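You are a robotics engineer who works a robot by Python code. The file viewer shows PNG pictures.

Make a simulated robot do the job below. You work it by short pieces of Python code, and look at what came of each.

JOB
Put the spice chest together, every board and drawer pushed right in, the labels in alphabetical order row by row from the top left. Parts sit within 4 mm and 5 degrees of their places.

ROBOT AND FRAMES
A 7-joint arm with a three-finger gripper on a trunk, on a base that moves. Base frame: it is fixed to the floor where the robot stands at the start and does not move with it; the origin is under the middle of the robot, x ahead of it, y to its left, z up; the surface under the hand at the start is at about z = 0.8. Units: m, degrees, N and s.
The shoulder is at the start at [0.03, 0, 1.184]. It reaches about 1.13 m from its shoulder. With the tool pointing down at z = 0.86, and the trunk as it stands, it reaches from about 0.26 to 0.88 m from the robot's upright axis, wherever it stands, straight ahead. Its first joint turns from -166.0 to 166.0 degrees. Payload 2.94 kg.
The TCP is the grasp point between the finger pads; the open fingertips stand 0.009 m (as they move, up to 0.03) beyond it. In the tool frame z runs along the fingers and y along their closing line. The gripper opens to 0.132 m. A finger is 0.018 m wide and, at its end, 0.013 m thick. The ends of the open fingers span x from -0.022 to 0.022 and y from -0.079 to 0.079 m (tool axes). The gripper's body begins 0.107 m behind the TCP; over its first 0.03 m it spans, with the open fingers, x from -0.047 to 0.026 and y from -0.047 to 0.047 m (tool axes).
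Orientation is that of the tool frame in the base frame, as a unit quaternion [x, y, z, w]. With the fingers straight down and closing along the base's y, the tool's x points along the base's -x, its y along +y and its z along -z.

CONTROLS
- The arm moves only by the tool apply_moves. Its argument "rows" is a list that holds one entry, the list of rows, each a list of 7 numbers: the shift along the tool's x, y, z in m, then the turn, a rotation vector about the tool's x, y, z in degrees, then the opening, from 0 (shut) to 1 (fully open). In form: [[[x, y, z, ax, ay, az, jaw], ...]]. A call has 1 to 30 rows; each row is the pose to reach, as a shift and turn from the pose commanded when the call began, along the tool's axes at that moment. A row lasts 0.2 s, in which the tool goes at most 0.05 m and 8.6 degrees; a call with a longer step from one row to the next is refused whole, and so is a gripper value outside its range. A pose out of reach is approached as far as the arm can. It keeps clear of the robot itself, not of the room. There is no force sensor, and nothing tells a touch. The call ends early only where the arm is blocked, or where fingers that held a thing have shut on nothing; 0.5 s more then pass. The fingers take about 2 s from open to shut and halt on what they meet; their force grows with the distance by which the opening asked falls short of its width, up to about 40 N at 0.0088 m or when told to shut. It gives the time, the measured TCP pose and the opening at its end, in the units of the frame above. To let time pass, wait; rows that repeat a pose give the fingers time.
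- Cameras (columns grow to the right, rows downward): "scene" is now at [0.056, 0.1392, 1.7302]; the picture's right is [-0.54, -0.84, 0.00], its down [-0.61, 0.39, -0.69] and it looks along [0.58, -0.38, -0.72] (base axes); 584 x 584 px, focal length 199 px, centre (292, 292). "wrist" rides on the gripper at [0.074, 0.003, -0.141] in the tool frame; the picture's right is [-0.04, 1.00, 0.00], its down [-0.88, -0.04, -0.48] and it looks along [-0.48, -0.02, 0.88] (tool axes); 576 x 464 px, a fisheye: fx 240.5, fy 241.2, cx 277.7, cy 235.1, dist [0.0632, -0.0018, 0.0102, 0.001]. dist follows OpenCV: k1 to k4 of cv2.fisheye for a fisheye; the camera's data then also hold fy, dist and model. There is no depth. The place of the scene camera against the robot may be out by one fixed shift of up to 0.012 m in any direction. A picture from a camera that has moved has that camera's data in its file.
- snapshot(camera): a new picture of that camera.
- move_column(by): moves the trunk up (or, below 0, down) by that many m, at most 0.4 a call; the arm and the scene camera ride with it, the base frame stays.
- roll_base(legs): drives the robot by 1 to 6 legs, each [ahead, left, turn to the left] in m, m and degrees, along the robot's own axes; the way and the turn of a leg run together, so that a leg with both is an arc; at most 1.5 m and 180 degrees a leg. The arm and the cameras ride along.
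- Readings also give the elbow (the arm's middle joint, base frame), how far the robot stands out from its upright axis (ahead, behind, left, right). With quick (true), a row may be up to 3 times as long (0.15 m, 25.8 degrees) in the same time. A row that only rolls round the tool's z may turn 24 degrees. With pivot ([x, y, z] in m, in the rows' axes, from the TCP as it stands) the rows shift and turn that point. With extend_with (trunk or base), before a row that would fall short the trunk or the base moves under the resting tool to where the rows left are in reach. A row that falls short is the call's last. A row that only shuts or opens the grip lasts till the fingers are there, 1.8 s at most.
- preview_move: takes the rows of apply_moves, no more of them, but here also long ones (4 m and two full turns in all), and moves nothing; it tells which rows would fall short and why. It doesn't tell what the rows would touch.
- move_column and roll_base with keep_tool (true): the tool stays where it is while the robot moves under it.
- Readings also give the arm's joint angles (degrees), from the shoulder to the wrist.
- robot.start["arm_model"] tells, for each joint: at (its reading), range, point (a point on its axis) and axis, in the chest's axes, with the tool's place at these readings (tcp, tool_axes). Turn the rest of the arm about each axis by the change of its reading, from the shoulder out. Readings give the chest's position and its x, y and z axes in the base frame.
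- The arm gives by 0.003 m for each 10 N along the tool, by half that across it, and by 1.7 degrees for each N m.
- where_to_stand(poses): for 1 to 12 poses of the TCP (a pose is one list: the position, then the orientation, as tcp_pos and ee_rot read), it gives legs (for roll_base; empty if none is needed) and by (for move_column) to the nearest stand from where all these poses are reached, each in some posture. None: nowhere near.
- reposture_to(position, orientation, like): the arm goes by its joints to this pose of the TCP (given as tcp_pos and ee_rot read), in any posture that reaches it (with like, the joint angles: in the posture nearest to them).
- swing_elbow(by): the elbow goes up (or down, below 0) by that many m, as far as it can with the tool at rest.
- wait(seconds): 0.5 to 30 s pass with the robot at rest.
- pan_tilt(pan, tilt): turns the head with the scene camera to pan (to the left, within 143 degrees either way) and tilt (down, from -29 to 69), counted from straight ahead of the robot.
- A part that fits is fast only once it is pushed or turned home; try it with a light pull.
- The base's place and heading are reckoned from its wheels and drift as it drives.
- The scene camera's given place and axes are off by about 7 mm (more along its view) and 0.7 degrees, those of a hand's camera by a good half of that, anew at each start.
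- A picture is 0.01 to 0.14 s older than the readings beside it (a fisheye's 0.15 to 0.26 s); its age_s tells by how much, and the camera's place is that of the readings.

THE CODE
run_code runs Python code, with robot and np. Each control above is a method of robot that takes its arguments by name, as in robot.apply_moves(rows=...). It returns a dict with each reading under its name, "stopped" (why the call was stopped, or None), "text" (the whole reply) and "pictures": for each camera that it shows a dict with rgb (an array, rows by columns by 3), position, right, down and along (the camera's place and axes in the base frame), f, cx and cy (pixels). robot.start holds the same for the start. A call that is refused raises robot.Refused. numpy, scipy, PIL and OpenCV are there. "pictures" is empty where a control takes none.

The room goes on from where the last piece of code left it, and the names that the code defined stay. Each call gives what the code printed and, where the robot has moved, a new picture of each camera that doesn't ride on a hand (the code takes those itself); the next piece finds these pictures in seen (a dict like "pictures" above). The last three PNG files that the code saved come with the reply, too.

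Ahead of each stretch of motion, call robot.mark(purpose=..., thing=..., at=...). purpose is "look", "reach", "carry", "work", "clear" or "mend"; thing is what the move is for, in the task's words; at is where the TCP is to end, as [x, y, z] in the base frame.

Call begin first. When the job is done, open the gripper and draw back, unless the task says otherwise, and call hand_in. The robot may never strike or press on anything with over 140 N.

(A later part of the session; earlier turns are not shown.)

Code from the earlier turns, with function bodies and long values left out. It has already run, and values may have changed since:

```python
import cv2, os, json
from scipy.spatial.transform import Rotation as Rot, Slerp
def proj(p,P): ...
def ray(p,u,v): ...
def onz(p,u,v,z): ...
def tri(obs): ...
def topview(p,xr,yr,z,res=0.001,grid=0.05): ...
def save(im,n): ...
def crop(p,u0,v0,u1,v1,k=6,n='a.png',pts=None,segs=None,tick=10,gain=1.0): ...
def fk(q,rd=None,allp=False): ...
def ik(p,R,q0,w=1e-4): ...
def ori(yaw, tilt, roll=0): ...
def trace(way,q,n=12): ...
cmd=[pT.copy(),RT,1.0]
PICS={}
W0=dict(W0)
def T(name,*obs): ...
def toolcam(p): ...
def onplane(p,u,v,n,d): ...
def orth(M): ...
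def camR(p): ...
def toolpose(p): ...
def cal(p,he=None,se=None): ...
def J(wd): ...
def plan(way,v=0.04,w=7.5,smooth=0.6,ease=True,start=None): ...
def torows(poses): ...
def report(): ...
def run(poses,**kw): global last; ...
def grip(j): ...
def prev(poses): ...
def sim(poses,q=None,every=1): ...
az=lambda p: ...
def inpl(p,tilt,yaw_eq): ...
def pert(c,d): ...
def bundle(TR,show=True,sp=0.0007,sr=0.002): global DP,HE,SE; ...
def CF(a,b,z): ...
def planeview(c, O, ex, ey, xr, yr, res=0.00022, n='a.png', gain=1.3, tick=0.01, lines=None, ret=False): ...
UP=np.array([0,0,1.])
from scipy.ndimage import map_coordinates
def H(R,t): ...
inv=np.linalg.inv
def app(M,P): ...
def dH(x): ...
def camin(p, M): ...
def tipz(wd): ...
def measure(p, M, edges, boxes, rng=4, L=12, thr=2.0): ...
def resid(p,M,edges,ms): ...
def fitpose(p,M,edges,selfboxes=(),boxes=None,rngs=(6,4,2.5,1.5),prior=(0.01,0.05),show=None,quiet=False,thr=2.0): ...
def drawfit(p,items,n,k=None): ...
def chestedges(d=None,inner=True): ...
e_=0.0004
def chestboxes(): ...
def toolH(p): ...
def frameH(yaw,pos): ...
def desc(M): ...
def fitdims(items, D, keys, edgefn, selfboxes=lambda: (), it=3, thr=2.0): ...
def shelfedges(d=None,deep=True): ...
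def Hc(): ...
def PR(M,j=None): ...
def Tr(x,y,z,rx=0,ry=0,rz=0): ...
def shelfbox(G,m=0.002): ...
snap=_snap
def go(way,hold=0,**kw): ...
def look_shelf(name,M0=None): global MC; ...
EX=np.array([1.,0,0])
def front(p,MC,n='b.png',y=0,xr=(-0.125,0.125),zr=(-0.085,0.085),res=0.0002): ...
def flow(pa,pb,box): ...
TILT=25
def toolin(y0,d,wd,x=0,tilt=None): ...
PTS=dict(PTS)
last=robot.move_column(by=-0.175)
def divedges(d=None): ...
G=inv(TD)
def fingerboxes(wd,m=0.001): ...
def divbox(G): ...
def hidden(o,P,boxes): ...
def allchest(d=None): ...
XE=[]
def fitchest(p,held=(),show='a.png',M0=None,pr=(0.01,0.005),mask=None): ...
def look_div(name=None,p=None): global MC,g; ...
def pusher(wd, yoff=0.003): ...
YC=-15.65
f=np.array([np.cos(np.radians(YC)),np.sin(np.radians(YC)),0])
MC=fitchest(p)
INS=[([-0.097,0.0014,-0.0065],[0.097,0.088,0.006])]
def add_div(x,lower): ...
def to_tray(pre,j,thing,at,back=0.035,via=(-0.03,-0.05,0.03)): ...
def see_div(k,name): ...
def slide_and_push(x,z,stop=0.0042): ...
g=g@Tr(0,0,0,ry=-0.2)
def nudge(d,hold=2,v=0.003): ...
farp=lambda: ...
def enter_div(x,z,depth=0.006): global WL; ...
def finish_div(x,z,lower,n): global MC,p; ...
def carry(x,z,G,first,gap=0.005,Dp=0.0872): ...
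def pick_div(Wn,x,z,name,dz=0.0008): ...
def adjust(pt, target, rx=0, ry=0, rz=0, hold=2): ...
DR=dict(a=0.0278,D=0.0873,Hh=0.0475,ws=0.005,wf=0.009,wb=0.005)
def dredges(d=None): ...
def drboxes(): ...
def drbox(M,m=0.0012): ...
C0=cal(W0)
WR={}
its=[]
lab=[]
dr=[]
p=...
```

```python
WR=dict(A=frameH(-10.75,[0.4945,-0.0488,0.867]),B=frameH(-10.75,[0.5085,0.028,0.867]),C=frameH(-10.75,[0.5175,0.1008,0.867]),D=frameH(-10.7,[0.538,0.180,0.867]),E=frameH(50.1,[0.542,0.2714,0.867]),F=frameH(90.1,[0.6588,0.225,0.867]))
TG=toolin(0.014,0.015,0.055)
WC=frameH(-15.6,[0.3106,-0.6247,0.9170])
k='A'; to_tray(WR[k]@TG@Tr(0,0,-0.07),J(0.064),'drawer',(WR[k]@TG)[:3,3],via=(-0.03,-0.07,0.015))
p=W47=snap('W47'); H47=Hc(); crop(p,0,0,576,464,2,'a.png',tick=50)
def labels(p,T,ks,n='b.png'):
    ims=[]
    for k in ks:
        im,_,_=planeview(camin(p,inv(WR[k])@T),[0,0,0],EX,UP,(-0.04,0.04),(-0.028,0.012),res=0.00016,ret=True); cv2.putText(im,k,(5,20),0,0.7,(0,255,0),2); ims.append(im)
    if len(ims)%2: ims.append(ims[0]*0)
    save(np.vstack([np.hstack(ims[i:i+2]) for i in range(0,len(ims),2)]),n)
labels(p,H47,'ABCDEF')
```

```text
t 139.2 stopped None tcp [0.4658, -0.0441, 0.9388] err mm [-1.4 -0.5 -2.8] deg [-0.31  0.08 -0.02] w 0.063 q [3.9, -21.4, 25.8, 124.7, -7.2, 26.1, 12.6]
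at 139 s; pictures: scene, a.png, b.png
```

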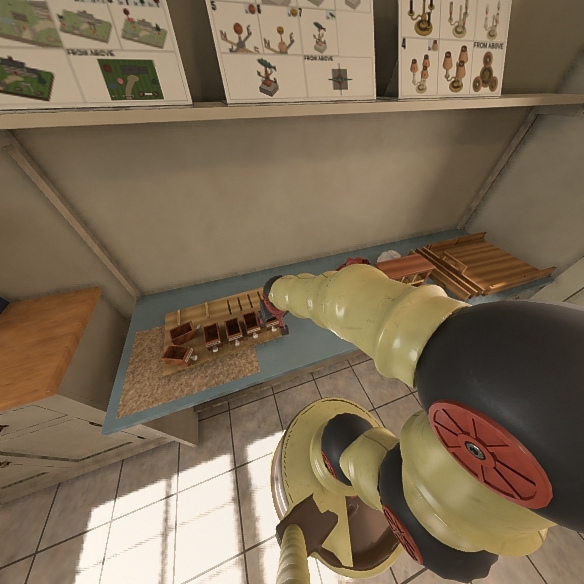

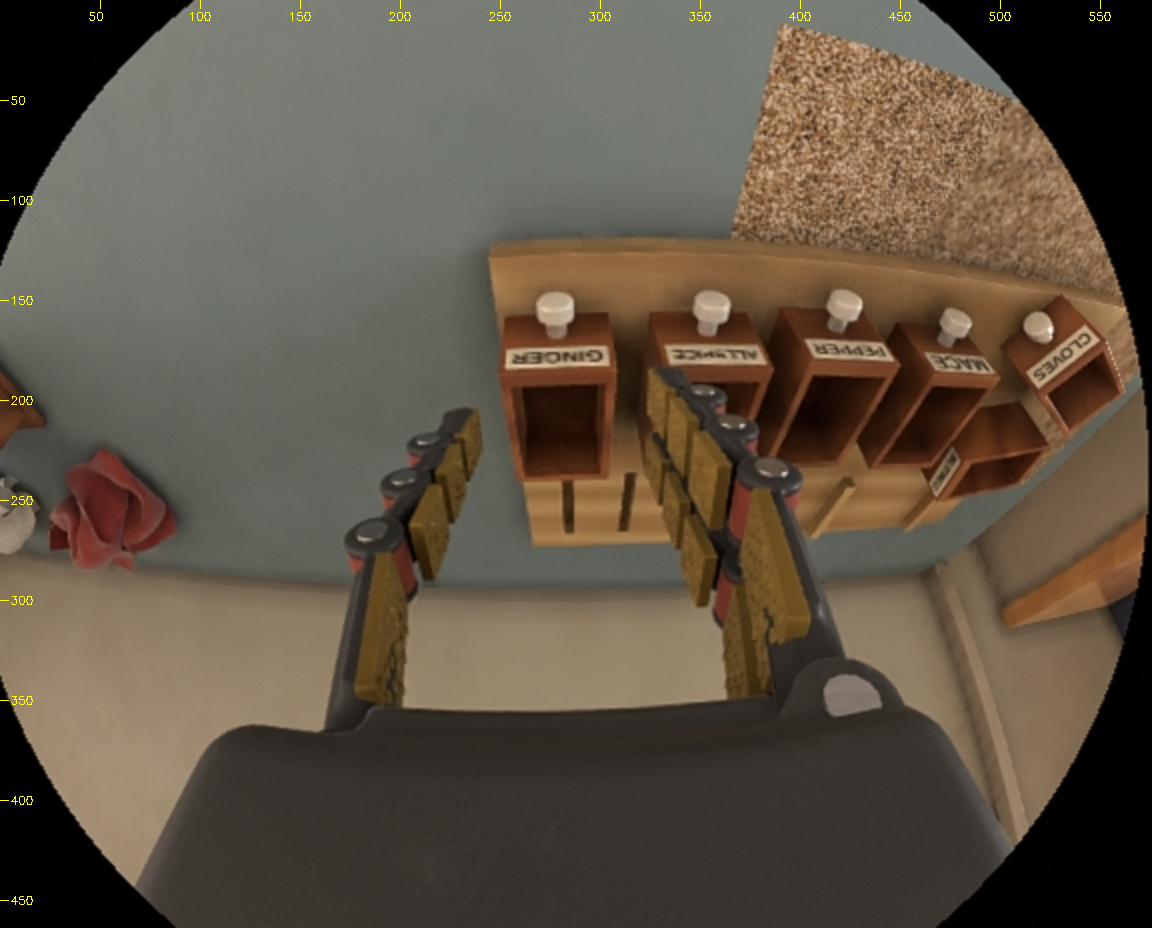

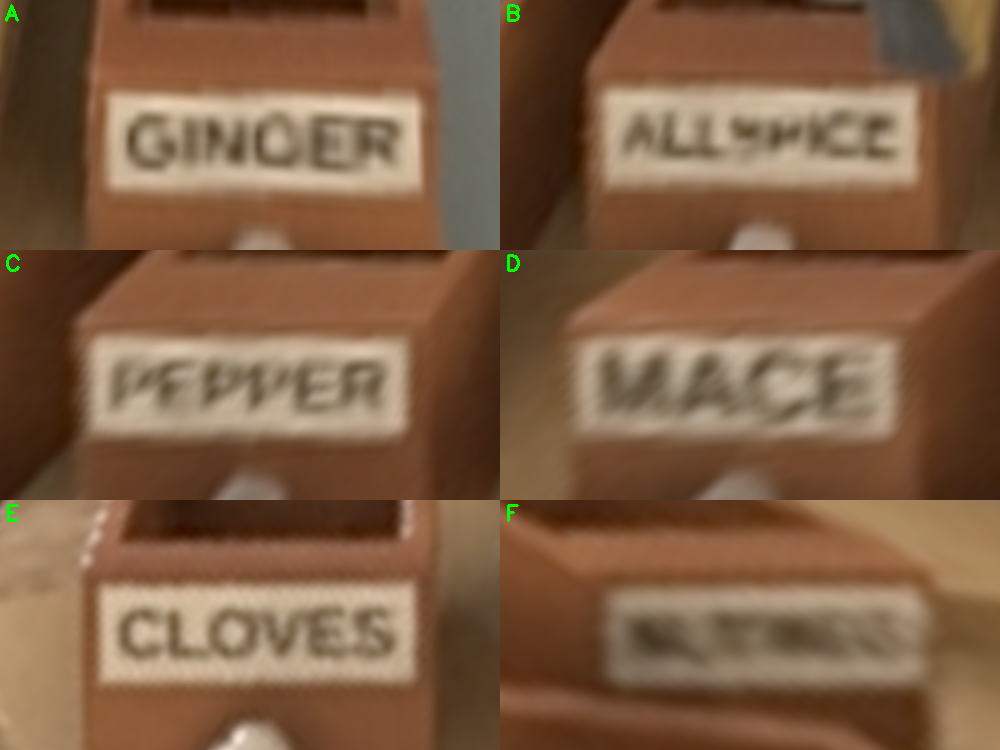

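```python
NAME=dict(A='GINGER',B='ALLSPICE',C='PEPPER',D='MACE',E='CLOVES',F='NUTMEG')
order=sorted(NAME.values()); SLOT={k:((order.index(n)%3-1)*0.0657+0.0002,0.0553 if order.index(n)<3 else -0.0074) for k,n in NAME.items()}; print(SLOT)
left=set(NAME)
def see_dr(k,name=None,p=None):
    p=p or snap(name); Ti=inv(Hc())
    bx=fingerboxes(p['width'])+[b for o in left if o!=k for b in drbox(Ti@WR[o],0.002)]
    M,ms=fitpose(p,Ti@WR[k],dredges(),drboxes(),boxes=bx,rngs=(4,3,2,1.5),prior=[0.005,0.005,0.004,0.008,0.005,0.03],show='a.png'); print(k,desc(Hc()@M)); return Hc()@M
Wn=see_dr('A',p=W47)
```

```text
{'A': (0.0659, 0.0553), 'B': (-0.06549999999999999, 0.0553), 'C': (0.0659, -0.0074), 'D': (-0.06549999999999999, -0.0074), 'E': (0.0002, 0.0553), 'F': (0.0002, -0.0074)}
 fit n 40 med px 0.23 moved mm [ 1.9 -3.6  1.2] deg [ 1.44 -0.02 -0.26] sd [0.17 0.6  0.69] [0.28 0.26 0.21]
A pos [ 0.4906 -0.05    0.8682] yaw -11.01 pitch 1.44 roll -0.02
at 139 s; pictures: a.png
```

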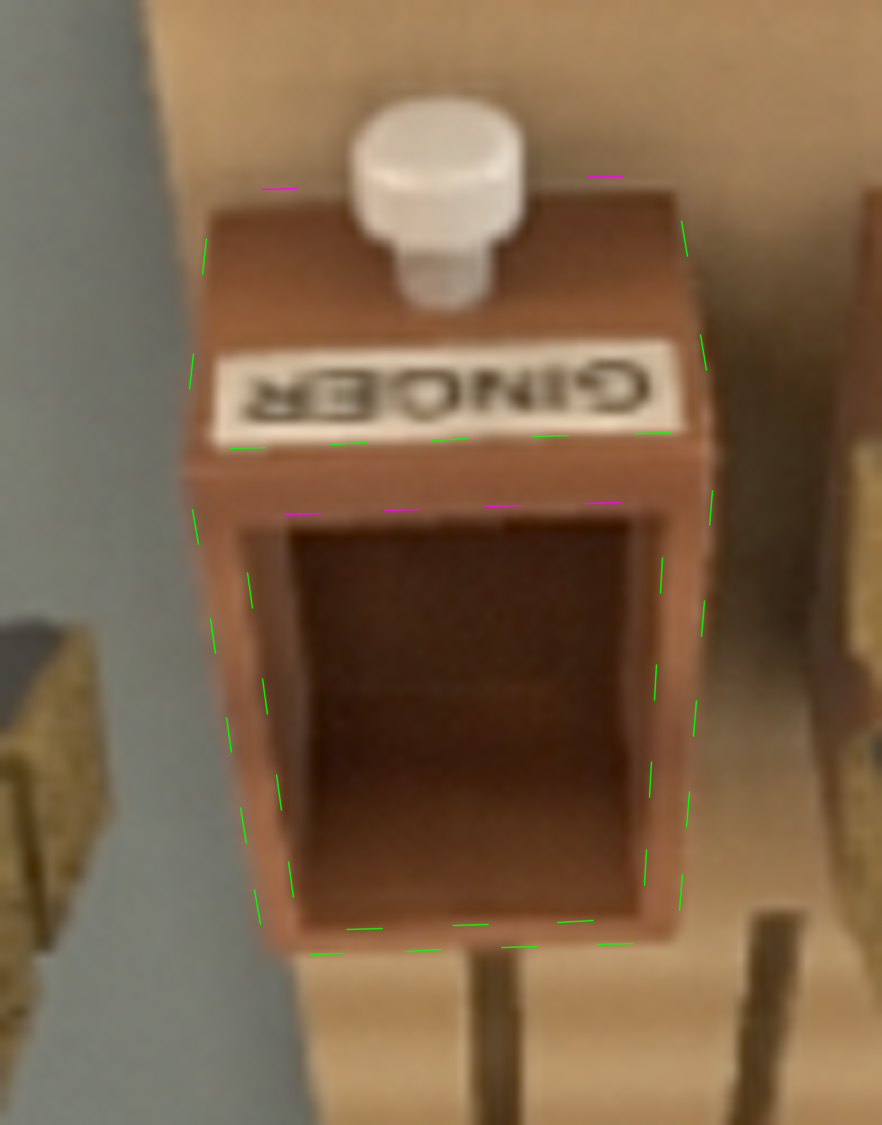

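```python
DR.update(la=0.025,l0=0.0028,l1=0.018)
_dredges=dredges
def dredges(d=None):
    d=d or DR; E=_dredges(d)[1:]; a,y=d['la'],-0.0003
    return E+[([-a,y,-d[k]],[a,y,-d[k]]) for k in('l0','l1')]+[([s*a,y,-d['l0']],[s*a,y,-d['l1']]) for s in(-1,1)]
Wn=see_dr('A',p=W47)
def level(W):
    e=Rot.from_matrix(W[:3,:3]).as_euler('ZXY',degrees=True); return frameH(e[0]+90,W[:3,3])
print((inv(WR['A'])@Wn)[:3,3])
```

```text
fit n 45 med px 0.21 moved mm [ 2.  -1.4  1.3] deg [ 0.29 -0.07 -0.25] sd [0.17 0.54 0.65] [0.25 0.25 0.2 ]
A pos [ 0.4928 -0.0505  0.8683] yaw -11.00 pitch 0.29 roll -0.07
[ 0.002  -0.0014  0.0013]
at 139 s; pictures: a.png
```

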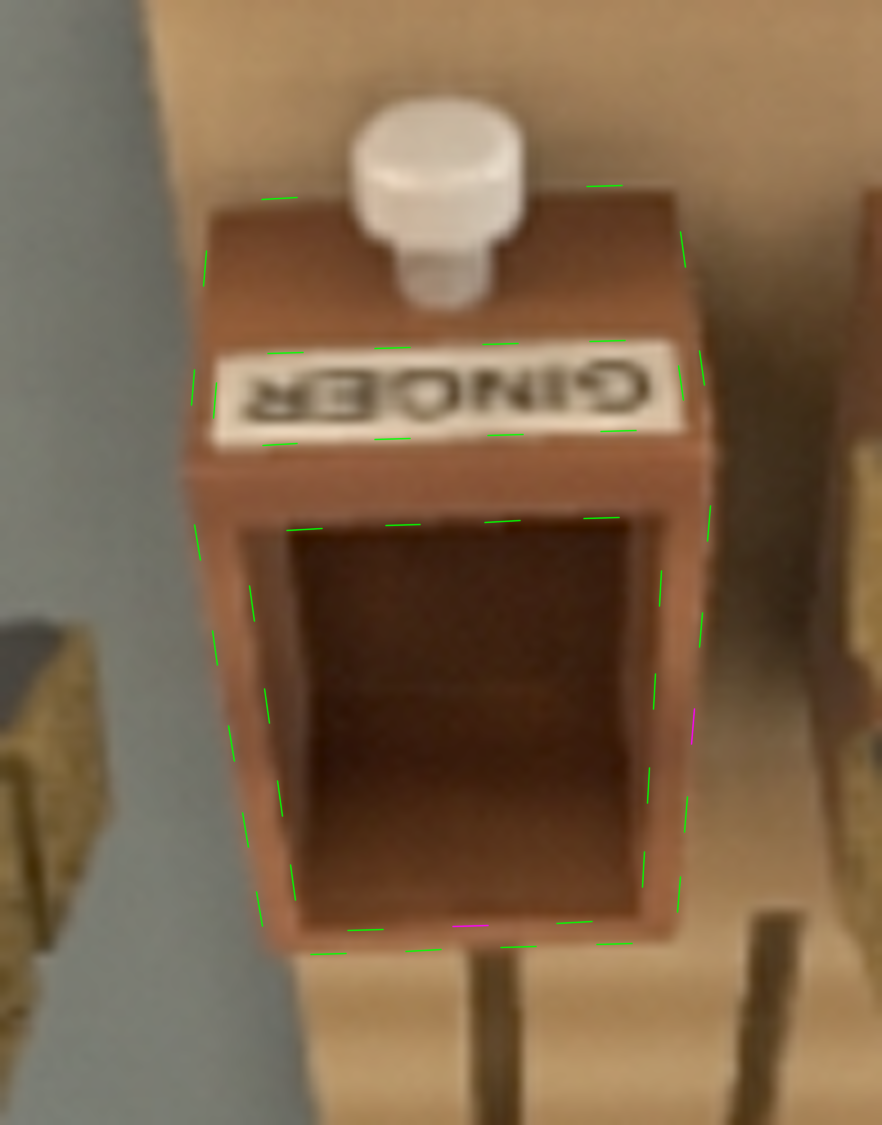

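```python
def fit_held(p,G0,show='b.png'):
    g,ms=fitpose(p,G0,dredges(),drboxes(),boxes=[(np.eye(4),[-0.024,0.024,-0.02],[0.024,0.05,0.033]),(np.eye(4),[-0.011,-0.05,-0.02],[0.011,-0.024,0.033])],rngs=(4,3,2,1.5),prior=[0.003,0.003,0.003,0.01,0.03,0.03],show=show); return g
def grab_dr(k,Wn,name,dx=0.0005):
    global G
    go([PR(level(Wn)@Tr(dx,0,0)@TG)],v=0.02); grip(J(0.04))
    p=snap(name); G=fit_held(p,inv(TG)); crop(p,0,0,576,464,2,'a.png',tick=50); left.discard(k); return p
p=grab_dr('A',Wn,'W48')
```

```text
t 140.7 stopped None tcp [0.4946, -0.0512, 0.8802] err mm [0.1 0.1 0.7] deg [-0.42  0.1   0.2 ] w 0.063 q [4.9, -14.7, 30.8, 121.9, -9.3, 17.2, 14.1]
t 141.9 stopped None tcp [0.4944, -0.0517, 0.8789] err mm [-0.1 -0.4 -0.6] deg [-0.37  0.09 -0.02] w 0.0563 q [4.7, -14.8, 31.0, 121.8, -10.1, 17.3, 15.4]
 fit n 39 med px 0.28 moved mm [ 0.6  0.5 -0.6] deg [-1.82  0.34  0.86] sd [0.23 0.45 0.43] [0.21 0.39 0.23]
at 142 s; pictures: scene, b.png, a.png
```

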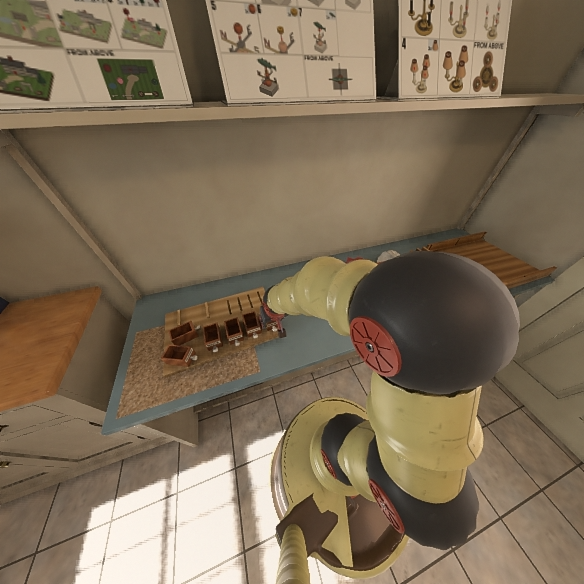

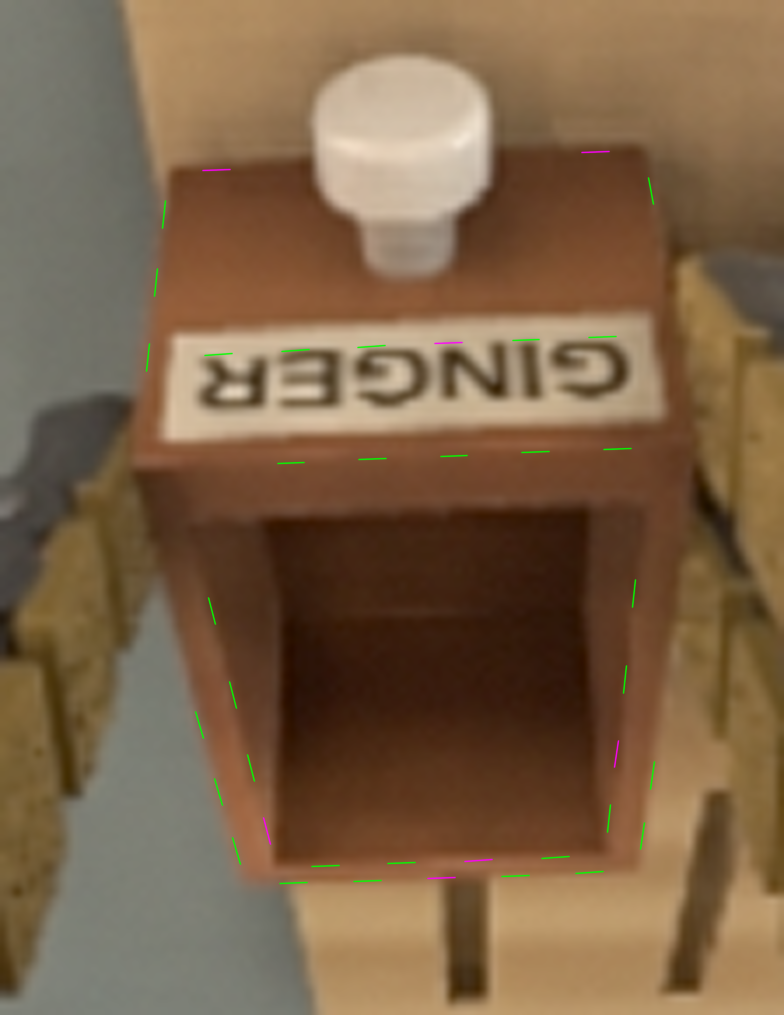

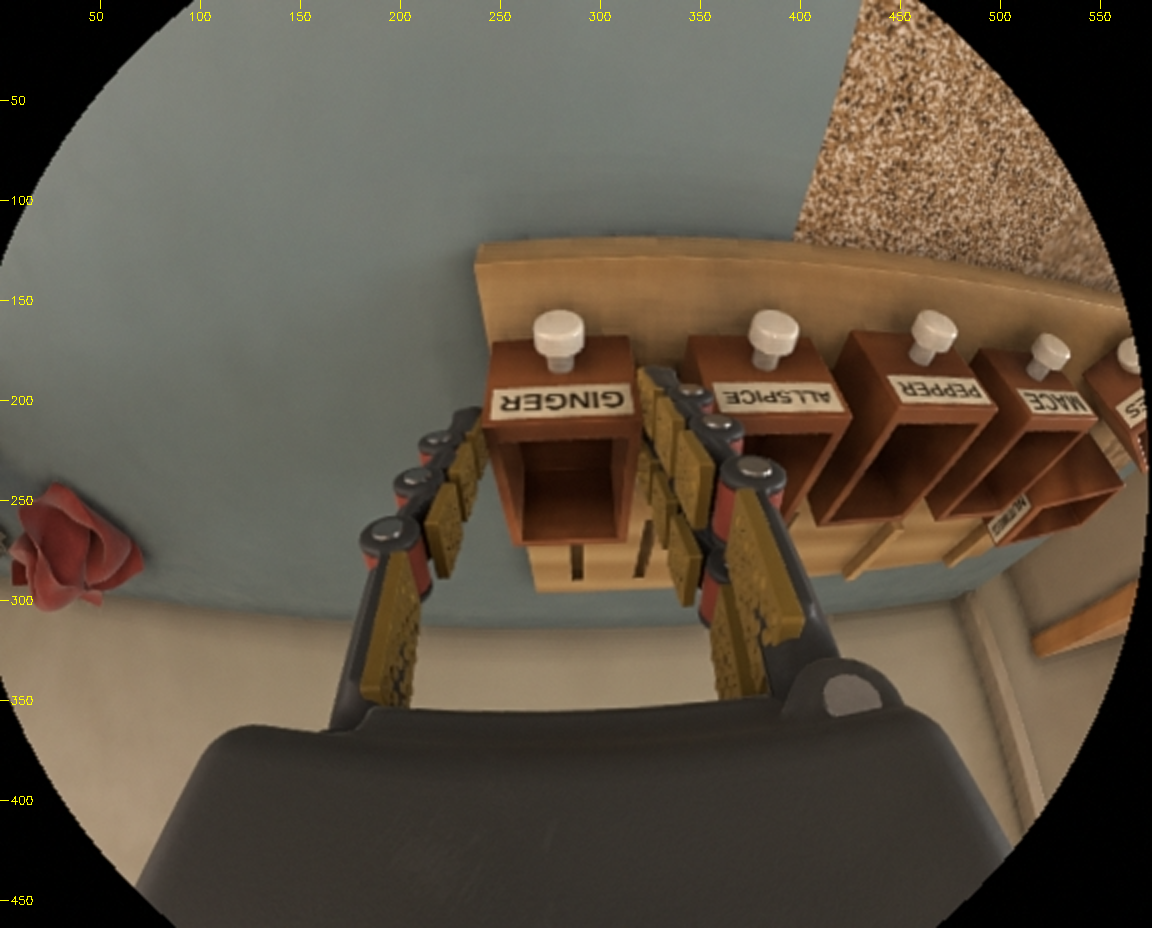

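```python
def score(p,M,edges,ms):
    rr=resid(p,M,edges,ms); s=0; im=p['_f']@np.array([0.3,0.59,0.11],np.float32)
    for m,r_ in zip(ms,rr):
        d=np.array([m[3][1],-m[3][0]]); q=m[2]+np.linspace(-3,3,7)[:,None]*d; v=[map_coordinates(im,(q+t*m[3]).T[::-1],order=1).mean() for t in(-1,1)]
        s+=np.sqrt(abs(v[1]-v[0]))*np.exp(-0.5*(r_/m[4]/0.6)**2)
    return s
def multifit(p,M0,bx,prior,show):
    res=[]
    for dy,dz in((0,0),(-0.003,0),(0.003,0),(-0.0015,-0.0015),(0.0015,0.0015),(-0.003,-0.003),(0.003,0.003)):
        M,ms=fitpose(p,M0@Tr(0,dy,dz),dredges(),drboxes(),boxes=bx,rngs=(3,2,1.5),prior=prior,quiet=True); res.append((score(p,M,dredges(),ms),M,ms))
    sc,M,ms=max(res,key=lambda r:r[0]); d=inv(M0)@M
    print(' drawer fit',[int(r[0]) for r in res],'n',len(ms),'med',round(float(np.median(abs(resid(p,M,dredges(),ms)))),2),desc(d))
    if show: drawfit(p,[(M,dredges(),ms)],show)
    return M
FB55=[(np.eye(4),[-0.024,0.0275,-0.02],[0.024,0.05,0.033]),(np.eye(4),[-0.011,-0.05,-0.02],[0.011,-0.0275,0.033])]
def fit_held(p,G0,show='b.png'): return multifit(p,G0,FB55,[0.003,0.003,0.003,0.01,0.03,0.03],show)
def see_dr(k,name=None,p=None):
    p=p or snap(name); Ti=inv(Hc())
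    bx=fingerboxes(p['width'])+[b for o in left if o!=k for b in drbox(Ti@WR[o],0.002)]
    M=multifit(p,Ti@WR[k],bx,[0.005,0.005,0.004,0.008,0.005,0.03],'a.png'); print(k,desc(Hc()@M)); return Hc()@M
G=fit_held(p,inv(TG))
it2=[[p,G,FB55],[W47,inv(H47)@Wn,fingerboxes(0.063)]]+its[4:]
fitdims(it2,DR,['a','Hh','ws','wf','wb','la','l0','l1'],dredges,drboxes)
G=fit_held(p,inv(TG))
```

```text
drawer fit [183, 260, 156, 260, 155, 260, 136] n 53 med 0.18 pos [ 0.0003 -0.0012 -0.003 ] yaw 90.58 pitch 0.32 roll 0.20
{'a': 27.6, 'D': 87.3, 'Hh': 47.37, 'ws': 4.9, 'wf': 9.44, 'wb': 5.17, 'la': 24.88, 'l0': 2.09, 'l1': 17.5}
 drawer fit [172, 264, 114, 264, 105, 264, 141] n 51 med 0.14 pos [ 0.0004 -0.0013 -0.0034] yaw 90.59 pitch 0.64 roll 0.23
at 142 s; pictures: b.png
```

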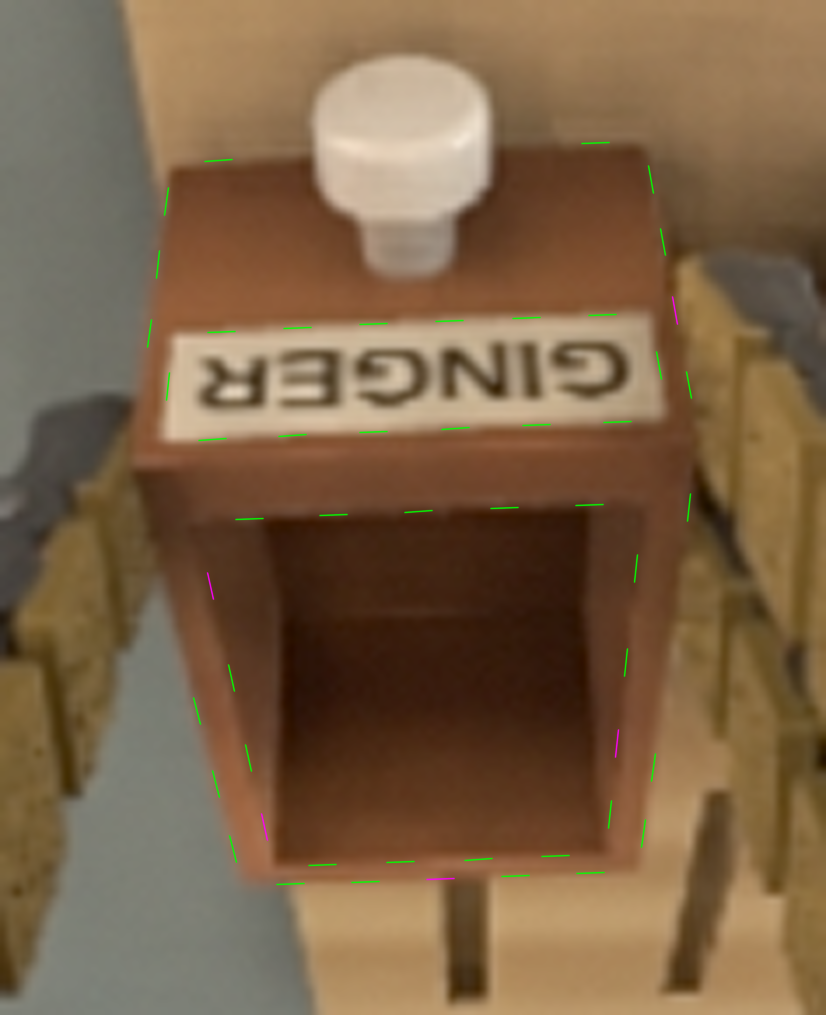

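```python
for x in(-0.0326,0.0331):
    for z0,z1 in((-0.055,-0.008),(0.008,0.055)):
        for s in(-1,1): XE.append((np.array([x+s*0.004,0.0012,z0]),np.array([x+s*0.004,0.0012,z1])))
INS=INS[:1]+[([x-0.0035,0.0017,-0.059],[x+0.0035,0.088,0.058]) for x in(-0.0326,0.0331)]
_ac2=allchest
def allchest(d=None):
    return [e for e in _ac2(d) if not(all(0.0275<abs(q[0])<0.0385 for q in e) and e[0][0]*e[1][0]>0 and abs(e[0][2]-e[1][2])<0.01)]
def carry_dr(k,first,gap=0.005):
    x,z=SLOT[k]; Gf=inv(G@Tr(0,DR['D'],0)); W=lambda x,y,z:PR(WC@Tr(x,y,z,rx=0.7)@Gf)
    robot.mark(purpose='carry',thing=NAME[k]+' drawer',at=W(x,0.048,z)[0].tolist())
    a=plan(first+[W(-0.19,-0.046,z+0.004),W(x-0.012,-0.042,z+0.001),W(x,-0.032,z+0.0005)],v=0.045,smooth=0.35)
    b=plan([W(x,-gap,z)],v=0.0095,start=a[-1],ease=False); run(a+b+[b[-1]]*2)
def look_dr(name,show='c.png'):
    global MC,g
    p=snap(name); g=fit_held(p,G,show); MC=fitchest(p,drbox(g))
    for n,v in(('far top',(0,DR['D'],0)),): print(n,desc(inv(MC)@g@Tr(*v)))
    front(p,MC); return p
farp=lambda:(inv(MC)@g@Tr(0,DR['D'],0))[:3,3]
carry_dr('A',[(cmd[0]+UP*0.025+[0,-0.004,0],None,None),(cmd[0]+[-0.012,-0.07,0.055],None,None)])
p=look_dr('W49')
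```

```text
t 147.4 stopped None tcp [0.2062, -0.6615, 0.9876] err mm [-0.9  2.3  1.8] deg [-0.38 -0.01 -0.19] w 0.0563 q [84.0, 16.4, 20.3, 75.9, 26.9, 59.5, -80.0]
 drawer fit [271, 271, 196, 271, 196, 127, 196] n 52 med 0.17 pos [-0.     -0.0006  0.0006] yaw 89.68 pitch -0.24 roll -0.19
 fit n 38 med px 0.08 moved mm [ 0.4 -1.7  0.7] deg [ 0.22  0.22 -0.13] sd [0.14 0.36 0.24] [0.21 0.11 0.19]
chest/cmd pos [ 0.3088 -0.6247  0.9177] yaw -15.73 pitch 0.22 roll 0.22
far top pos [ 0.0657 -0.0036  0.0551] yaw 89.81 pitch 0.24 roll -0.41
at 147 s; pictures: scene, c.png, a.png, b.png
```

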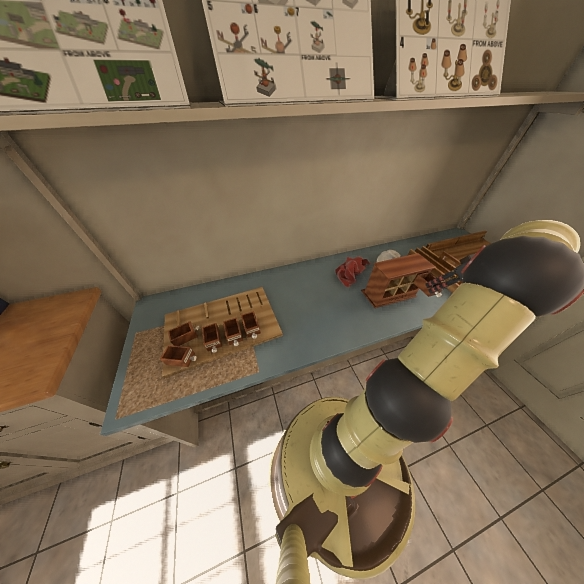

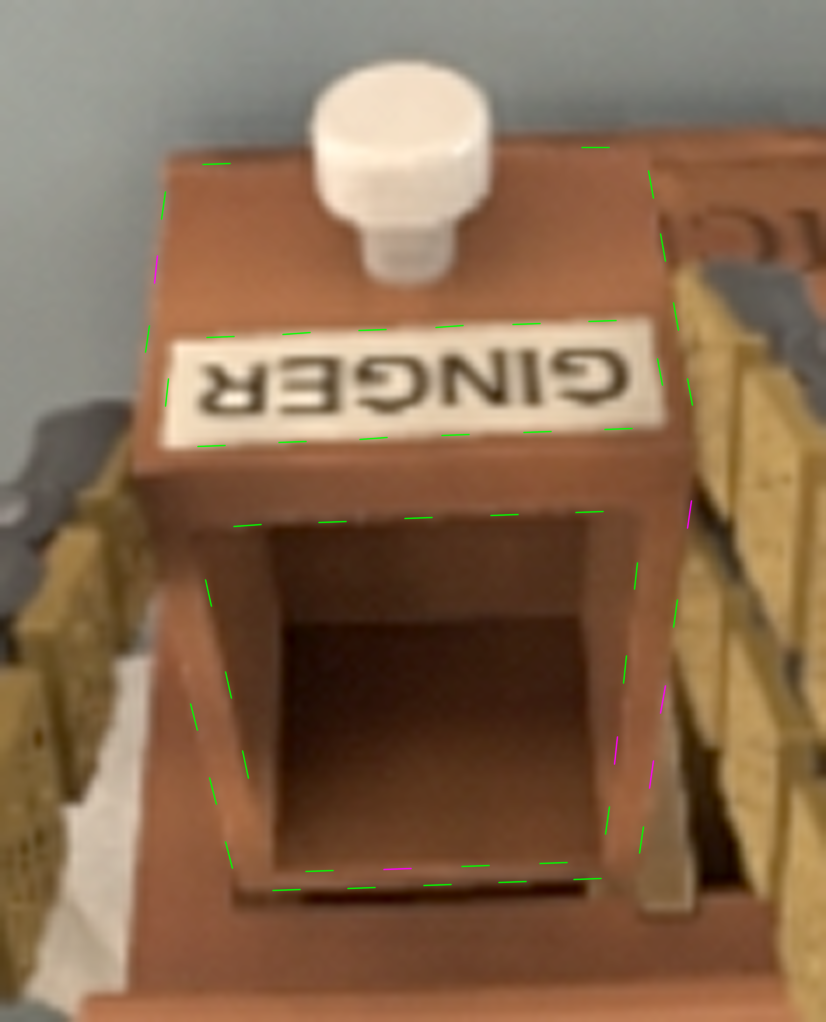

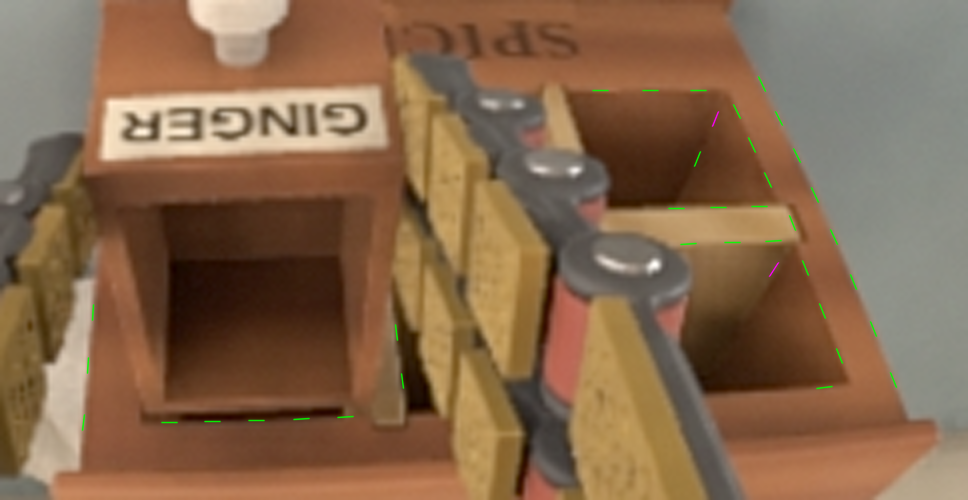

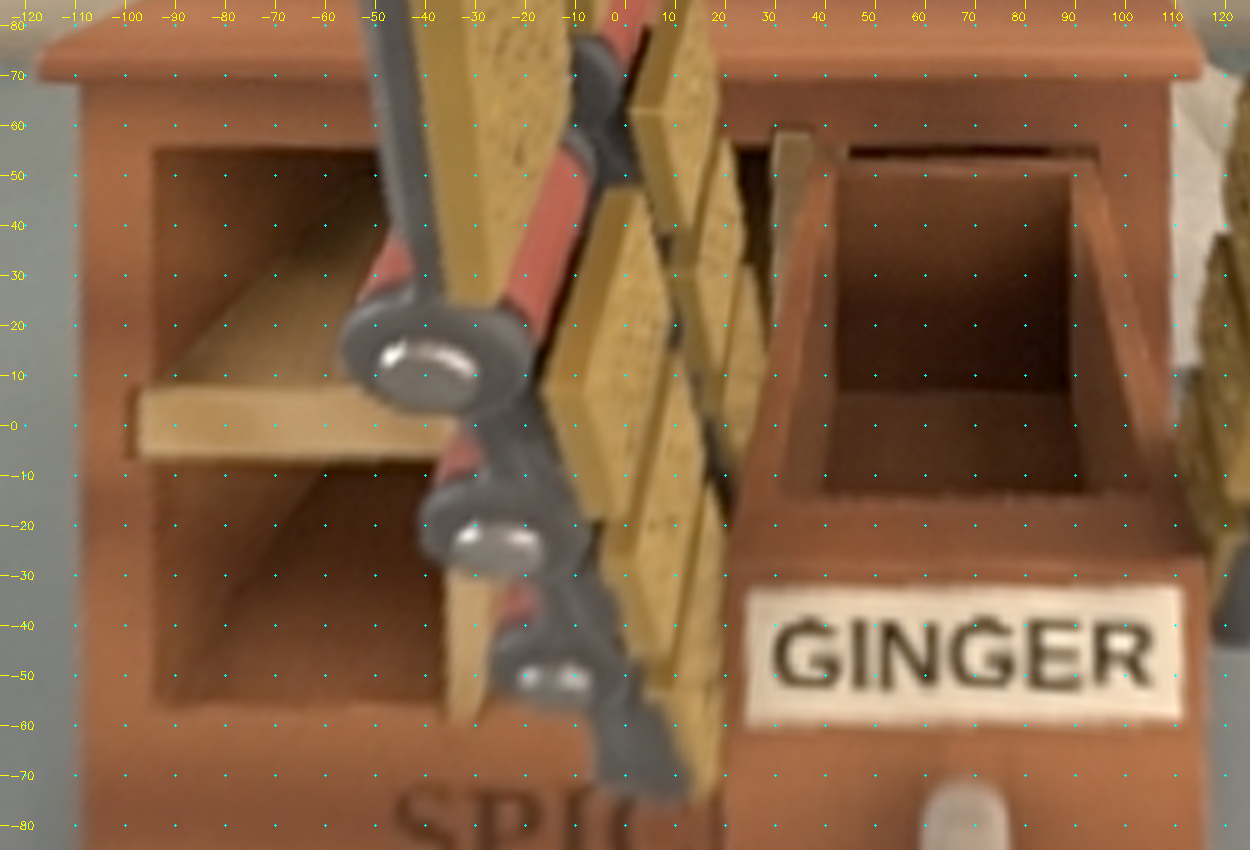

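```python
def enter_dr(k,n,dz=-0.0002):
    global p,WL
    x,z=SLOT[k]; z+=dz
    robot.mark(purpose='work',thing=NAME[k]+' drawer',at=(cmd[0]+f*0.052).tolist())
    enter_div(x,z,0.005); p=look_dr(n,None)
    return farp()[1]>0.003
def corner(wd): return np.array([-0.022,wd/2,tipz(wd)])
def slide_dr():
    c=app(inv(MC),corner(0.056)); d=-0.0035-c[1]; print('slide',d,'to depth',farp()[1]+d)
    go([(cmd[0]+f*d,None,None)],v=0.015); grip(J(0.066))
if enter_dr('A','W50'):
    slide_dr(); p=snap('W51'); crop(p,140,130,480,360,3,'c.png',tick=20,gain=1.2)
```

```text
t 148.6 stopped None tcp [0.2137, -0.6658, 0.9873] err mm [-1.6  0.5  1.9] deg [-0.38 -0.01 -0.19] w 0.0563 q [83.3, 17.0, 20.1, 75.2, 26.7, 59.6, -79.2]
 drawer fit [231, 129, 144, 131, 144, 113, 144] n 50 med 0.17 pos [ 0.     -0.0006  0.0006] yaw 89.94 pitch -0.07 roll 0.02
 fit n 38 med px 0.11 moved mm [ 1.7 -0.2  0.3] deg [ 0.12  0.03 -0.02] sd [0.16 0.27 0.23] [0.14 0.07 0.1 ]
chest/cmd pos [ 0.3099 -0.6262  0.9173] yaw -15.62 pitch 0.12 roll 0.03
far top pos [0.0645 0.0033 0.0551] yaw 89.96 pitch 0.51 roll -0.00
slide 0.04435451455753367 to depth 0.047642023544050296
t 149.8 stopped None tcp [0.2569, -0.678, 0.988] err mm [-1.1  0.3  2.6] deg [-0.23  0.08 -0.28] w 0.0563 q [79.6, 19.9, 18.9, 71.9, 25.7, 59.4, -74.7]
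t 150.8 stopped None tcp [0.2569, -0.6771, 0.988] err mm [-1.1  1.2  2.6] deg [-0.1   0.2  -0.25] w 0.0662 q [79.5, 20.0, 18.8, 71.7, 25.6, 59.7, -74.5]
at 151 s; pictures: scene, a.png, b.png, c.png
```

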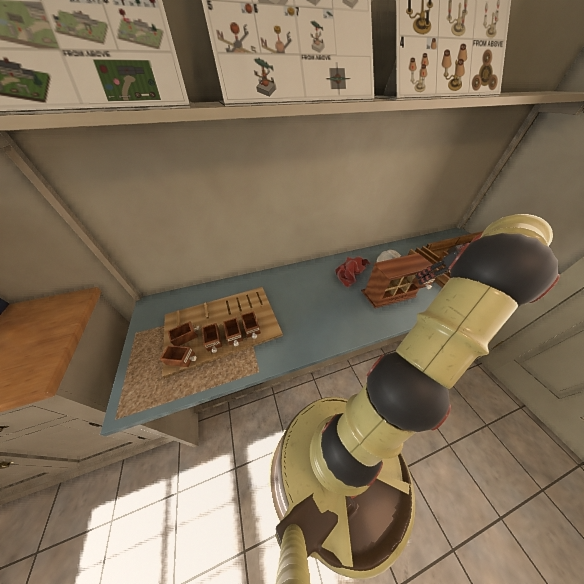

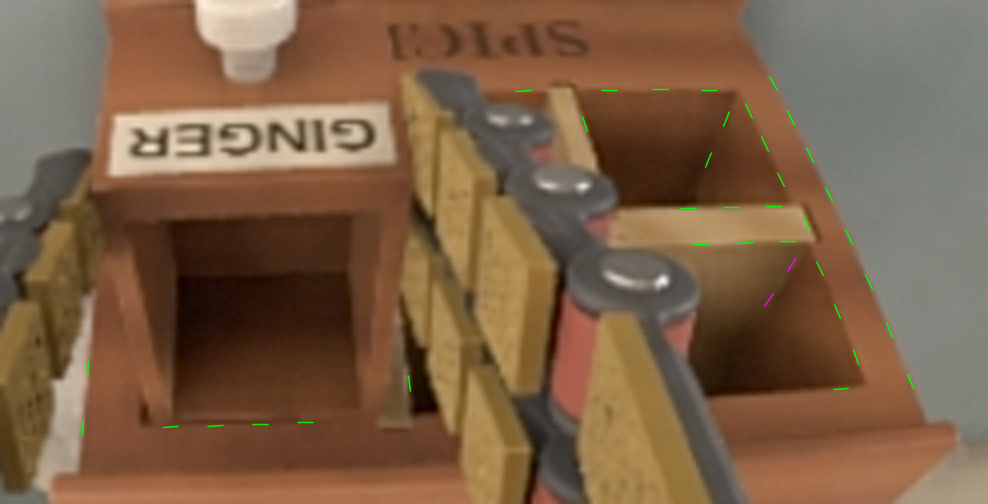

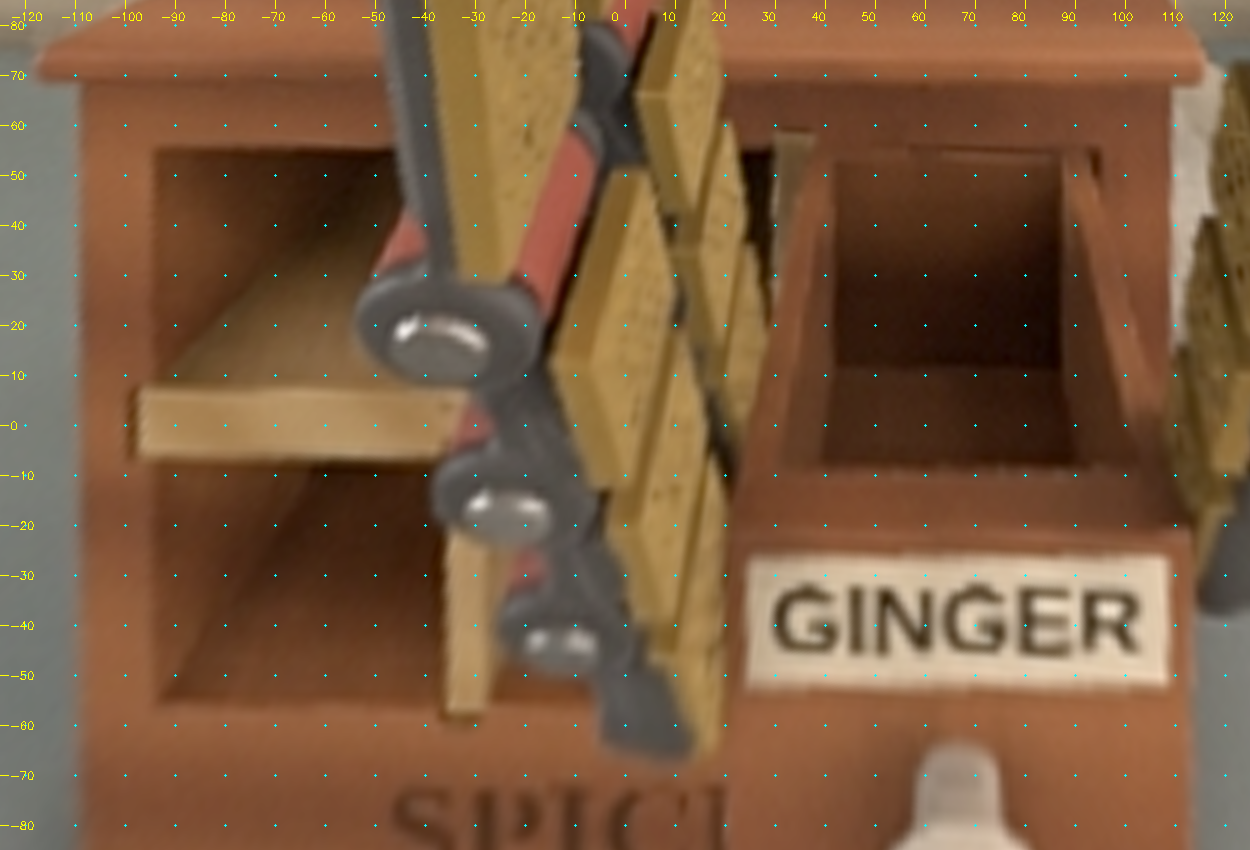

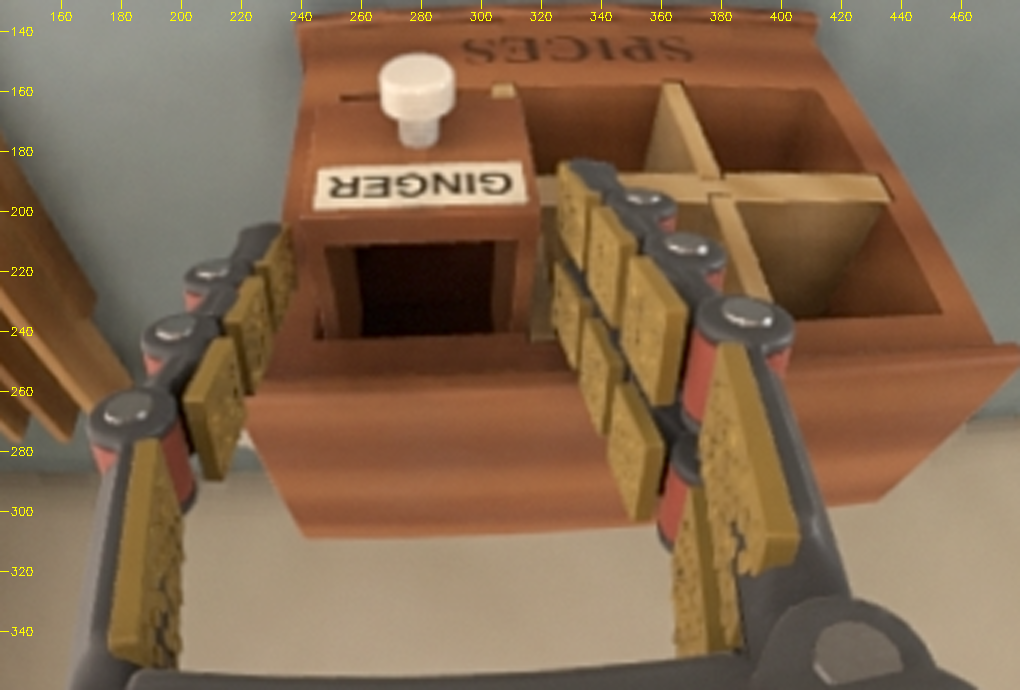

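```python
MC=fitchest(p,drbox(g@Tr(0,-0.005,-0.003),0.004),mask=None)
res=[]
for dy in(0,-0.004,-0.008,-0.012):
  for dz,rx in((0,0),(-0.002,2),(-0.004,4)):
    bx=fingerboxes(0.066,-0.001)+[(MC,lo,hi) for lo,hi in chestboxes()+INS]
    M,ms=fitpose(p,g@Tr(0,dy,dz,rx=rx),dredges(),drboxes(),boxes=bx,rngs=(3,2,1.5),prior=[0.003,0.005,0.005,0.05,0.03,0.03],quiet=True); res.append((score(p,M,dredges(),ms),M,ms))
sc,M,ms=max(res,key=lambda r:r[0]); print([int(r[0]) for r in res]); print(desc(inv(MC)@M)); print(desc(inv(g)@M)); drawfit(p,[(M,dredges(),ms)],'b.png')
print(app(inv(MC),corner(0.066)))
```

```text
fit n 44 med px 0.08 moved mm [ 1.9 -0.4 -2.9] deg [ 0.56 -0.05  0.02] sd [0.38 0.45 0.41] [0.16 0.11 0.1 ]
chest/cmd pos [ 0.3097 -0.6265  0.9141] yaw -15.58 pitch 0.56 roll -0.05
[127, 71, 128, 112, 109, 216, 216, 216, 151, 90, 94, 132]
pos [ 0.0648 -0.0436  0.0526] yaw 89.44 pitch 3.58 roll 0.45
pos [ 0.0006 -0.0045 -0.0051] yaw 89.51 pitch 3.51 roll 0.38
[ 0.0313 -0.0032  0.0551]
at 151 s; pictures: a.png, b.png
```

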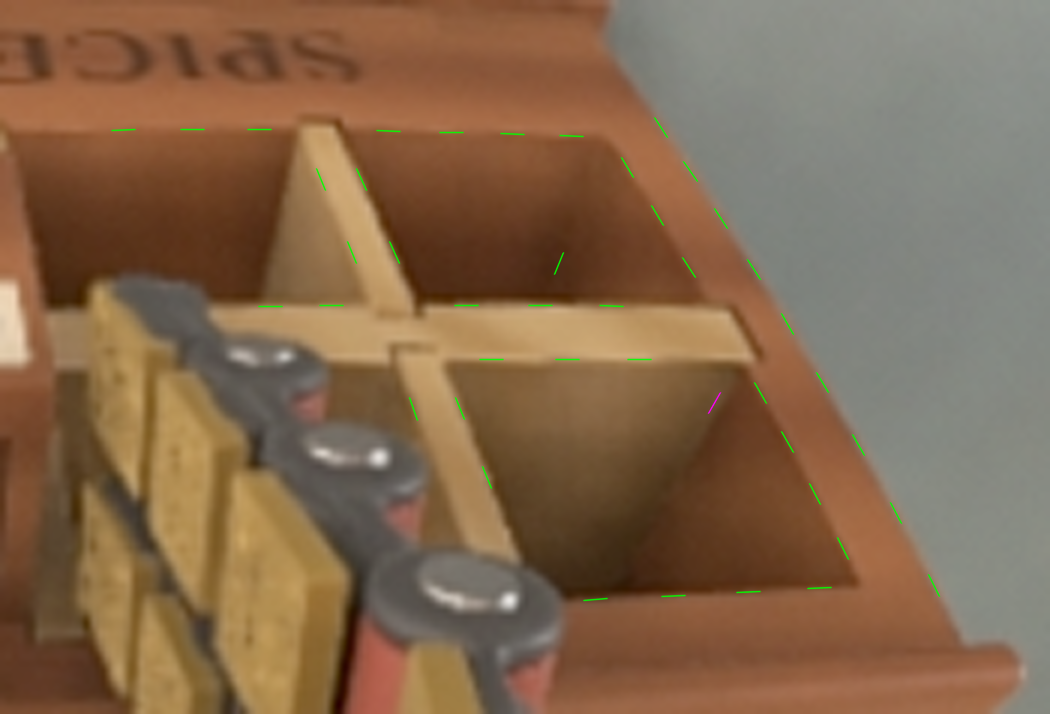

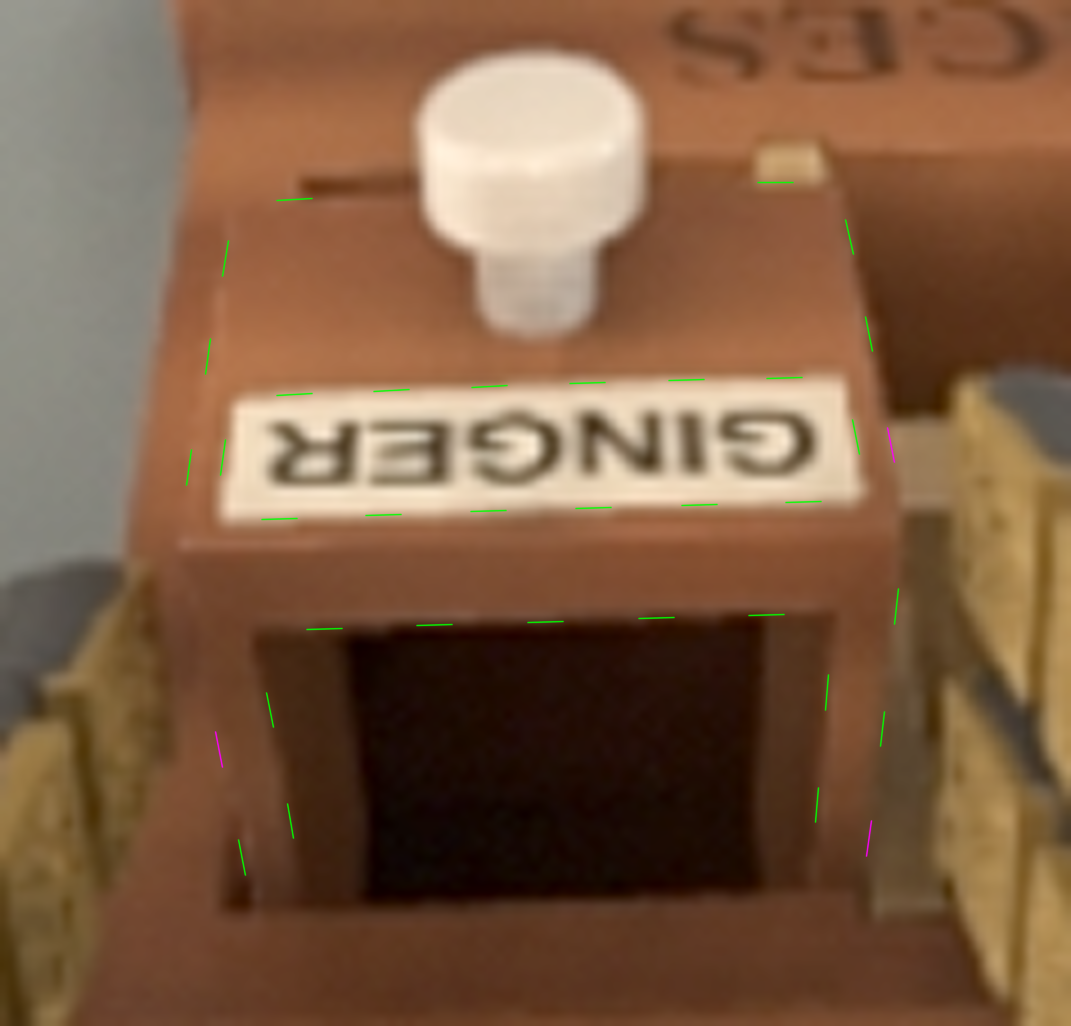

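```python
def push_dr(k,n,stop=0.0035):
    global p,MC
    x,z=SLOT[k]; PU=H(ori(90,TILT).inv(),[-0.022,0,tipz(0.03)]); WP=frameH(YC,WL[:3,3]); P=lambda y,dz=0:PR(WP@Tr(x,y,z-0.027+dz)@inv(PU),J(0.03))
    robot.mark(purpose='work',thing=NAME[k]+' drawer',at=P(stop)[0].tolist())
    a=plan([(cmd[0]-f*0.047-UP*0.006,None,None)],v=0.02)
    b=plan([P(-0.05)],v=0.006,start=a[-1],ease=False); b=[(q[0],q[1],J(0.03)) for q in b]
    run(a+b)
    if last['width']>0.033: grip(J(0.03))
    assert 0.026<last['width']<0.035
    b=plan([P(-0.005)],v=0.012,ease=False); c=plan([P(stop)],v=0.004,start=b[-1],ease=False); run(b+c+[c[-1]]*2)
    add_dr(k); p=snap(n); MC=fitchest(p); print('pusher',desc(inv(MC)@PU)); front(p,MC)
def add_dr(k):
    x,z=SLOT[k]; INS.append(([x-0.0283,0.0019,z-0.0485],[x+0.0283,0.088,z+0.0003])); INS.append(([x-0.012,-0.023,z-0.046],[x+0.012,0.002,z-0.02]))
push_dr('A','W52')
```

```text
t 152.7 stopped None tcp [0.2104, -0.665, 0.9655] err mm [-1.5  1.   2.6] deg [-0.57  0.23 -0.26] w 0.0303 q [83.5, 18.7, 18.4, 77.8, 27.4, 57.5, -81.3]
t 154.6 stopped None tcp [0.261, -0.6796, 0.9649] err mm [-2.5  0.8  2. ] deg [-0.48  0.22 -0.13] w 0.0303 q [79.3, 22.2, 17.3, 73.9, 26.4, 57.3, -76.2]
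 fit n 80 med px 0.13 moved mm [ 0.6  0.9 -0.6] deg [ 0.6   0.16 -0.04] sd [0.11 0.14 0.13] [0.12 0.09 0.07]
chest/cmd pos [ 0.3113 -0.6255  0.9164] yaw -15.64 pitch 0.60 roll 0.16
pusher pos [0.0656 0.0012 0.0298] yaw 89.99 pitch -0.60 roll -0.16
at 155 s; pictures: scene, a.png, b.png
```

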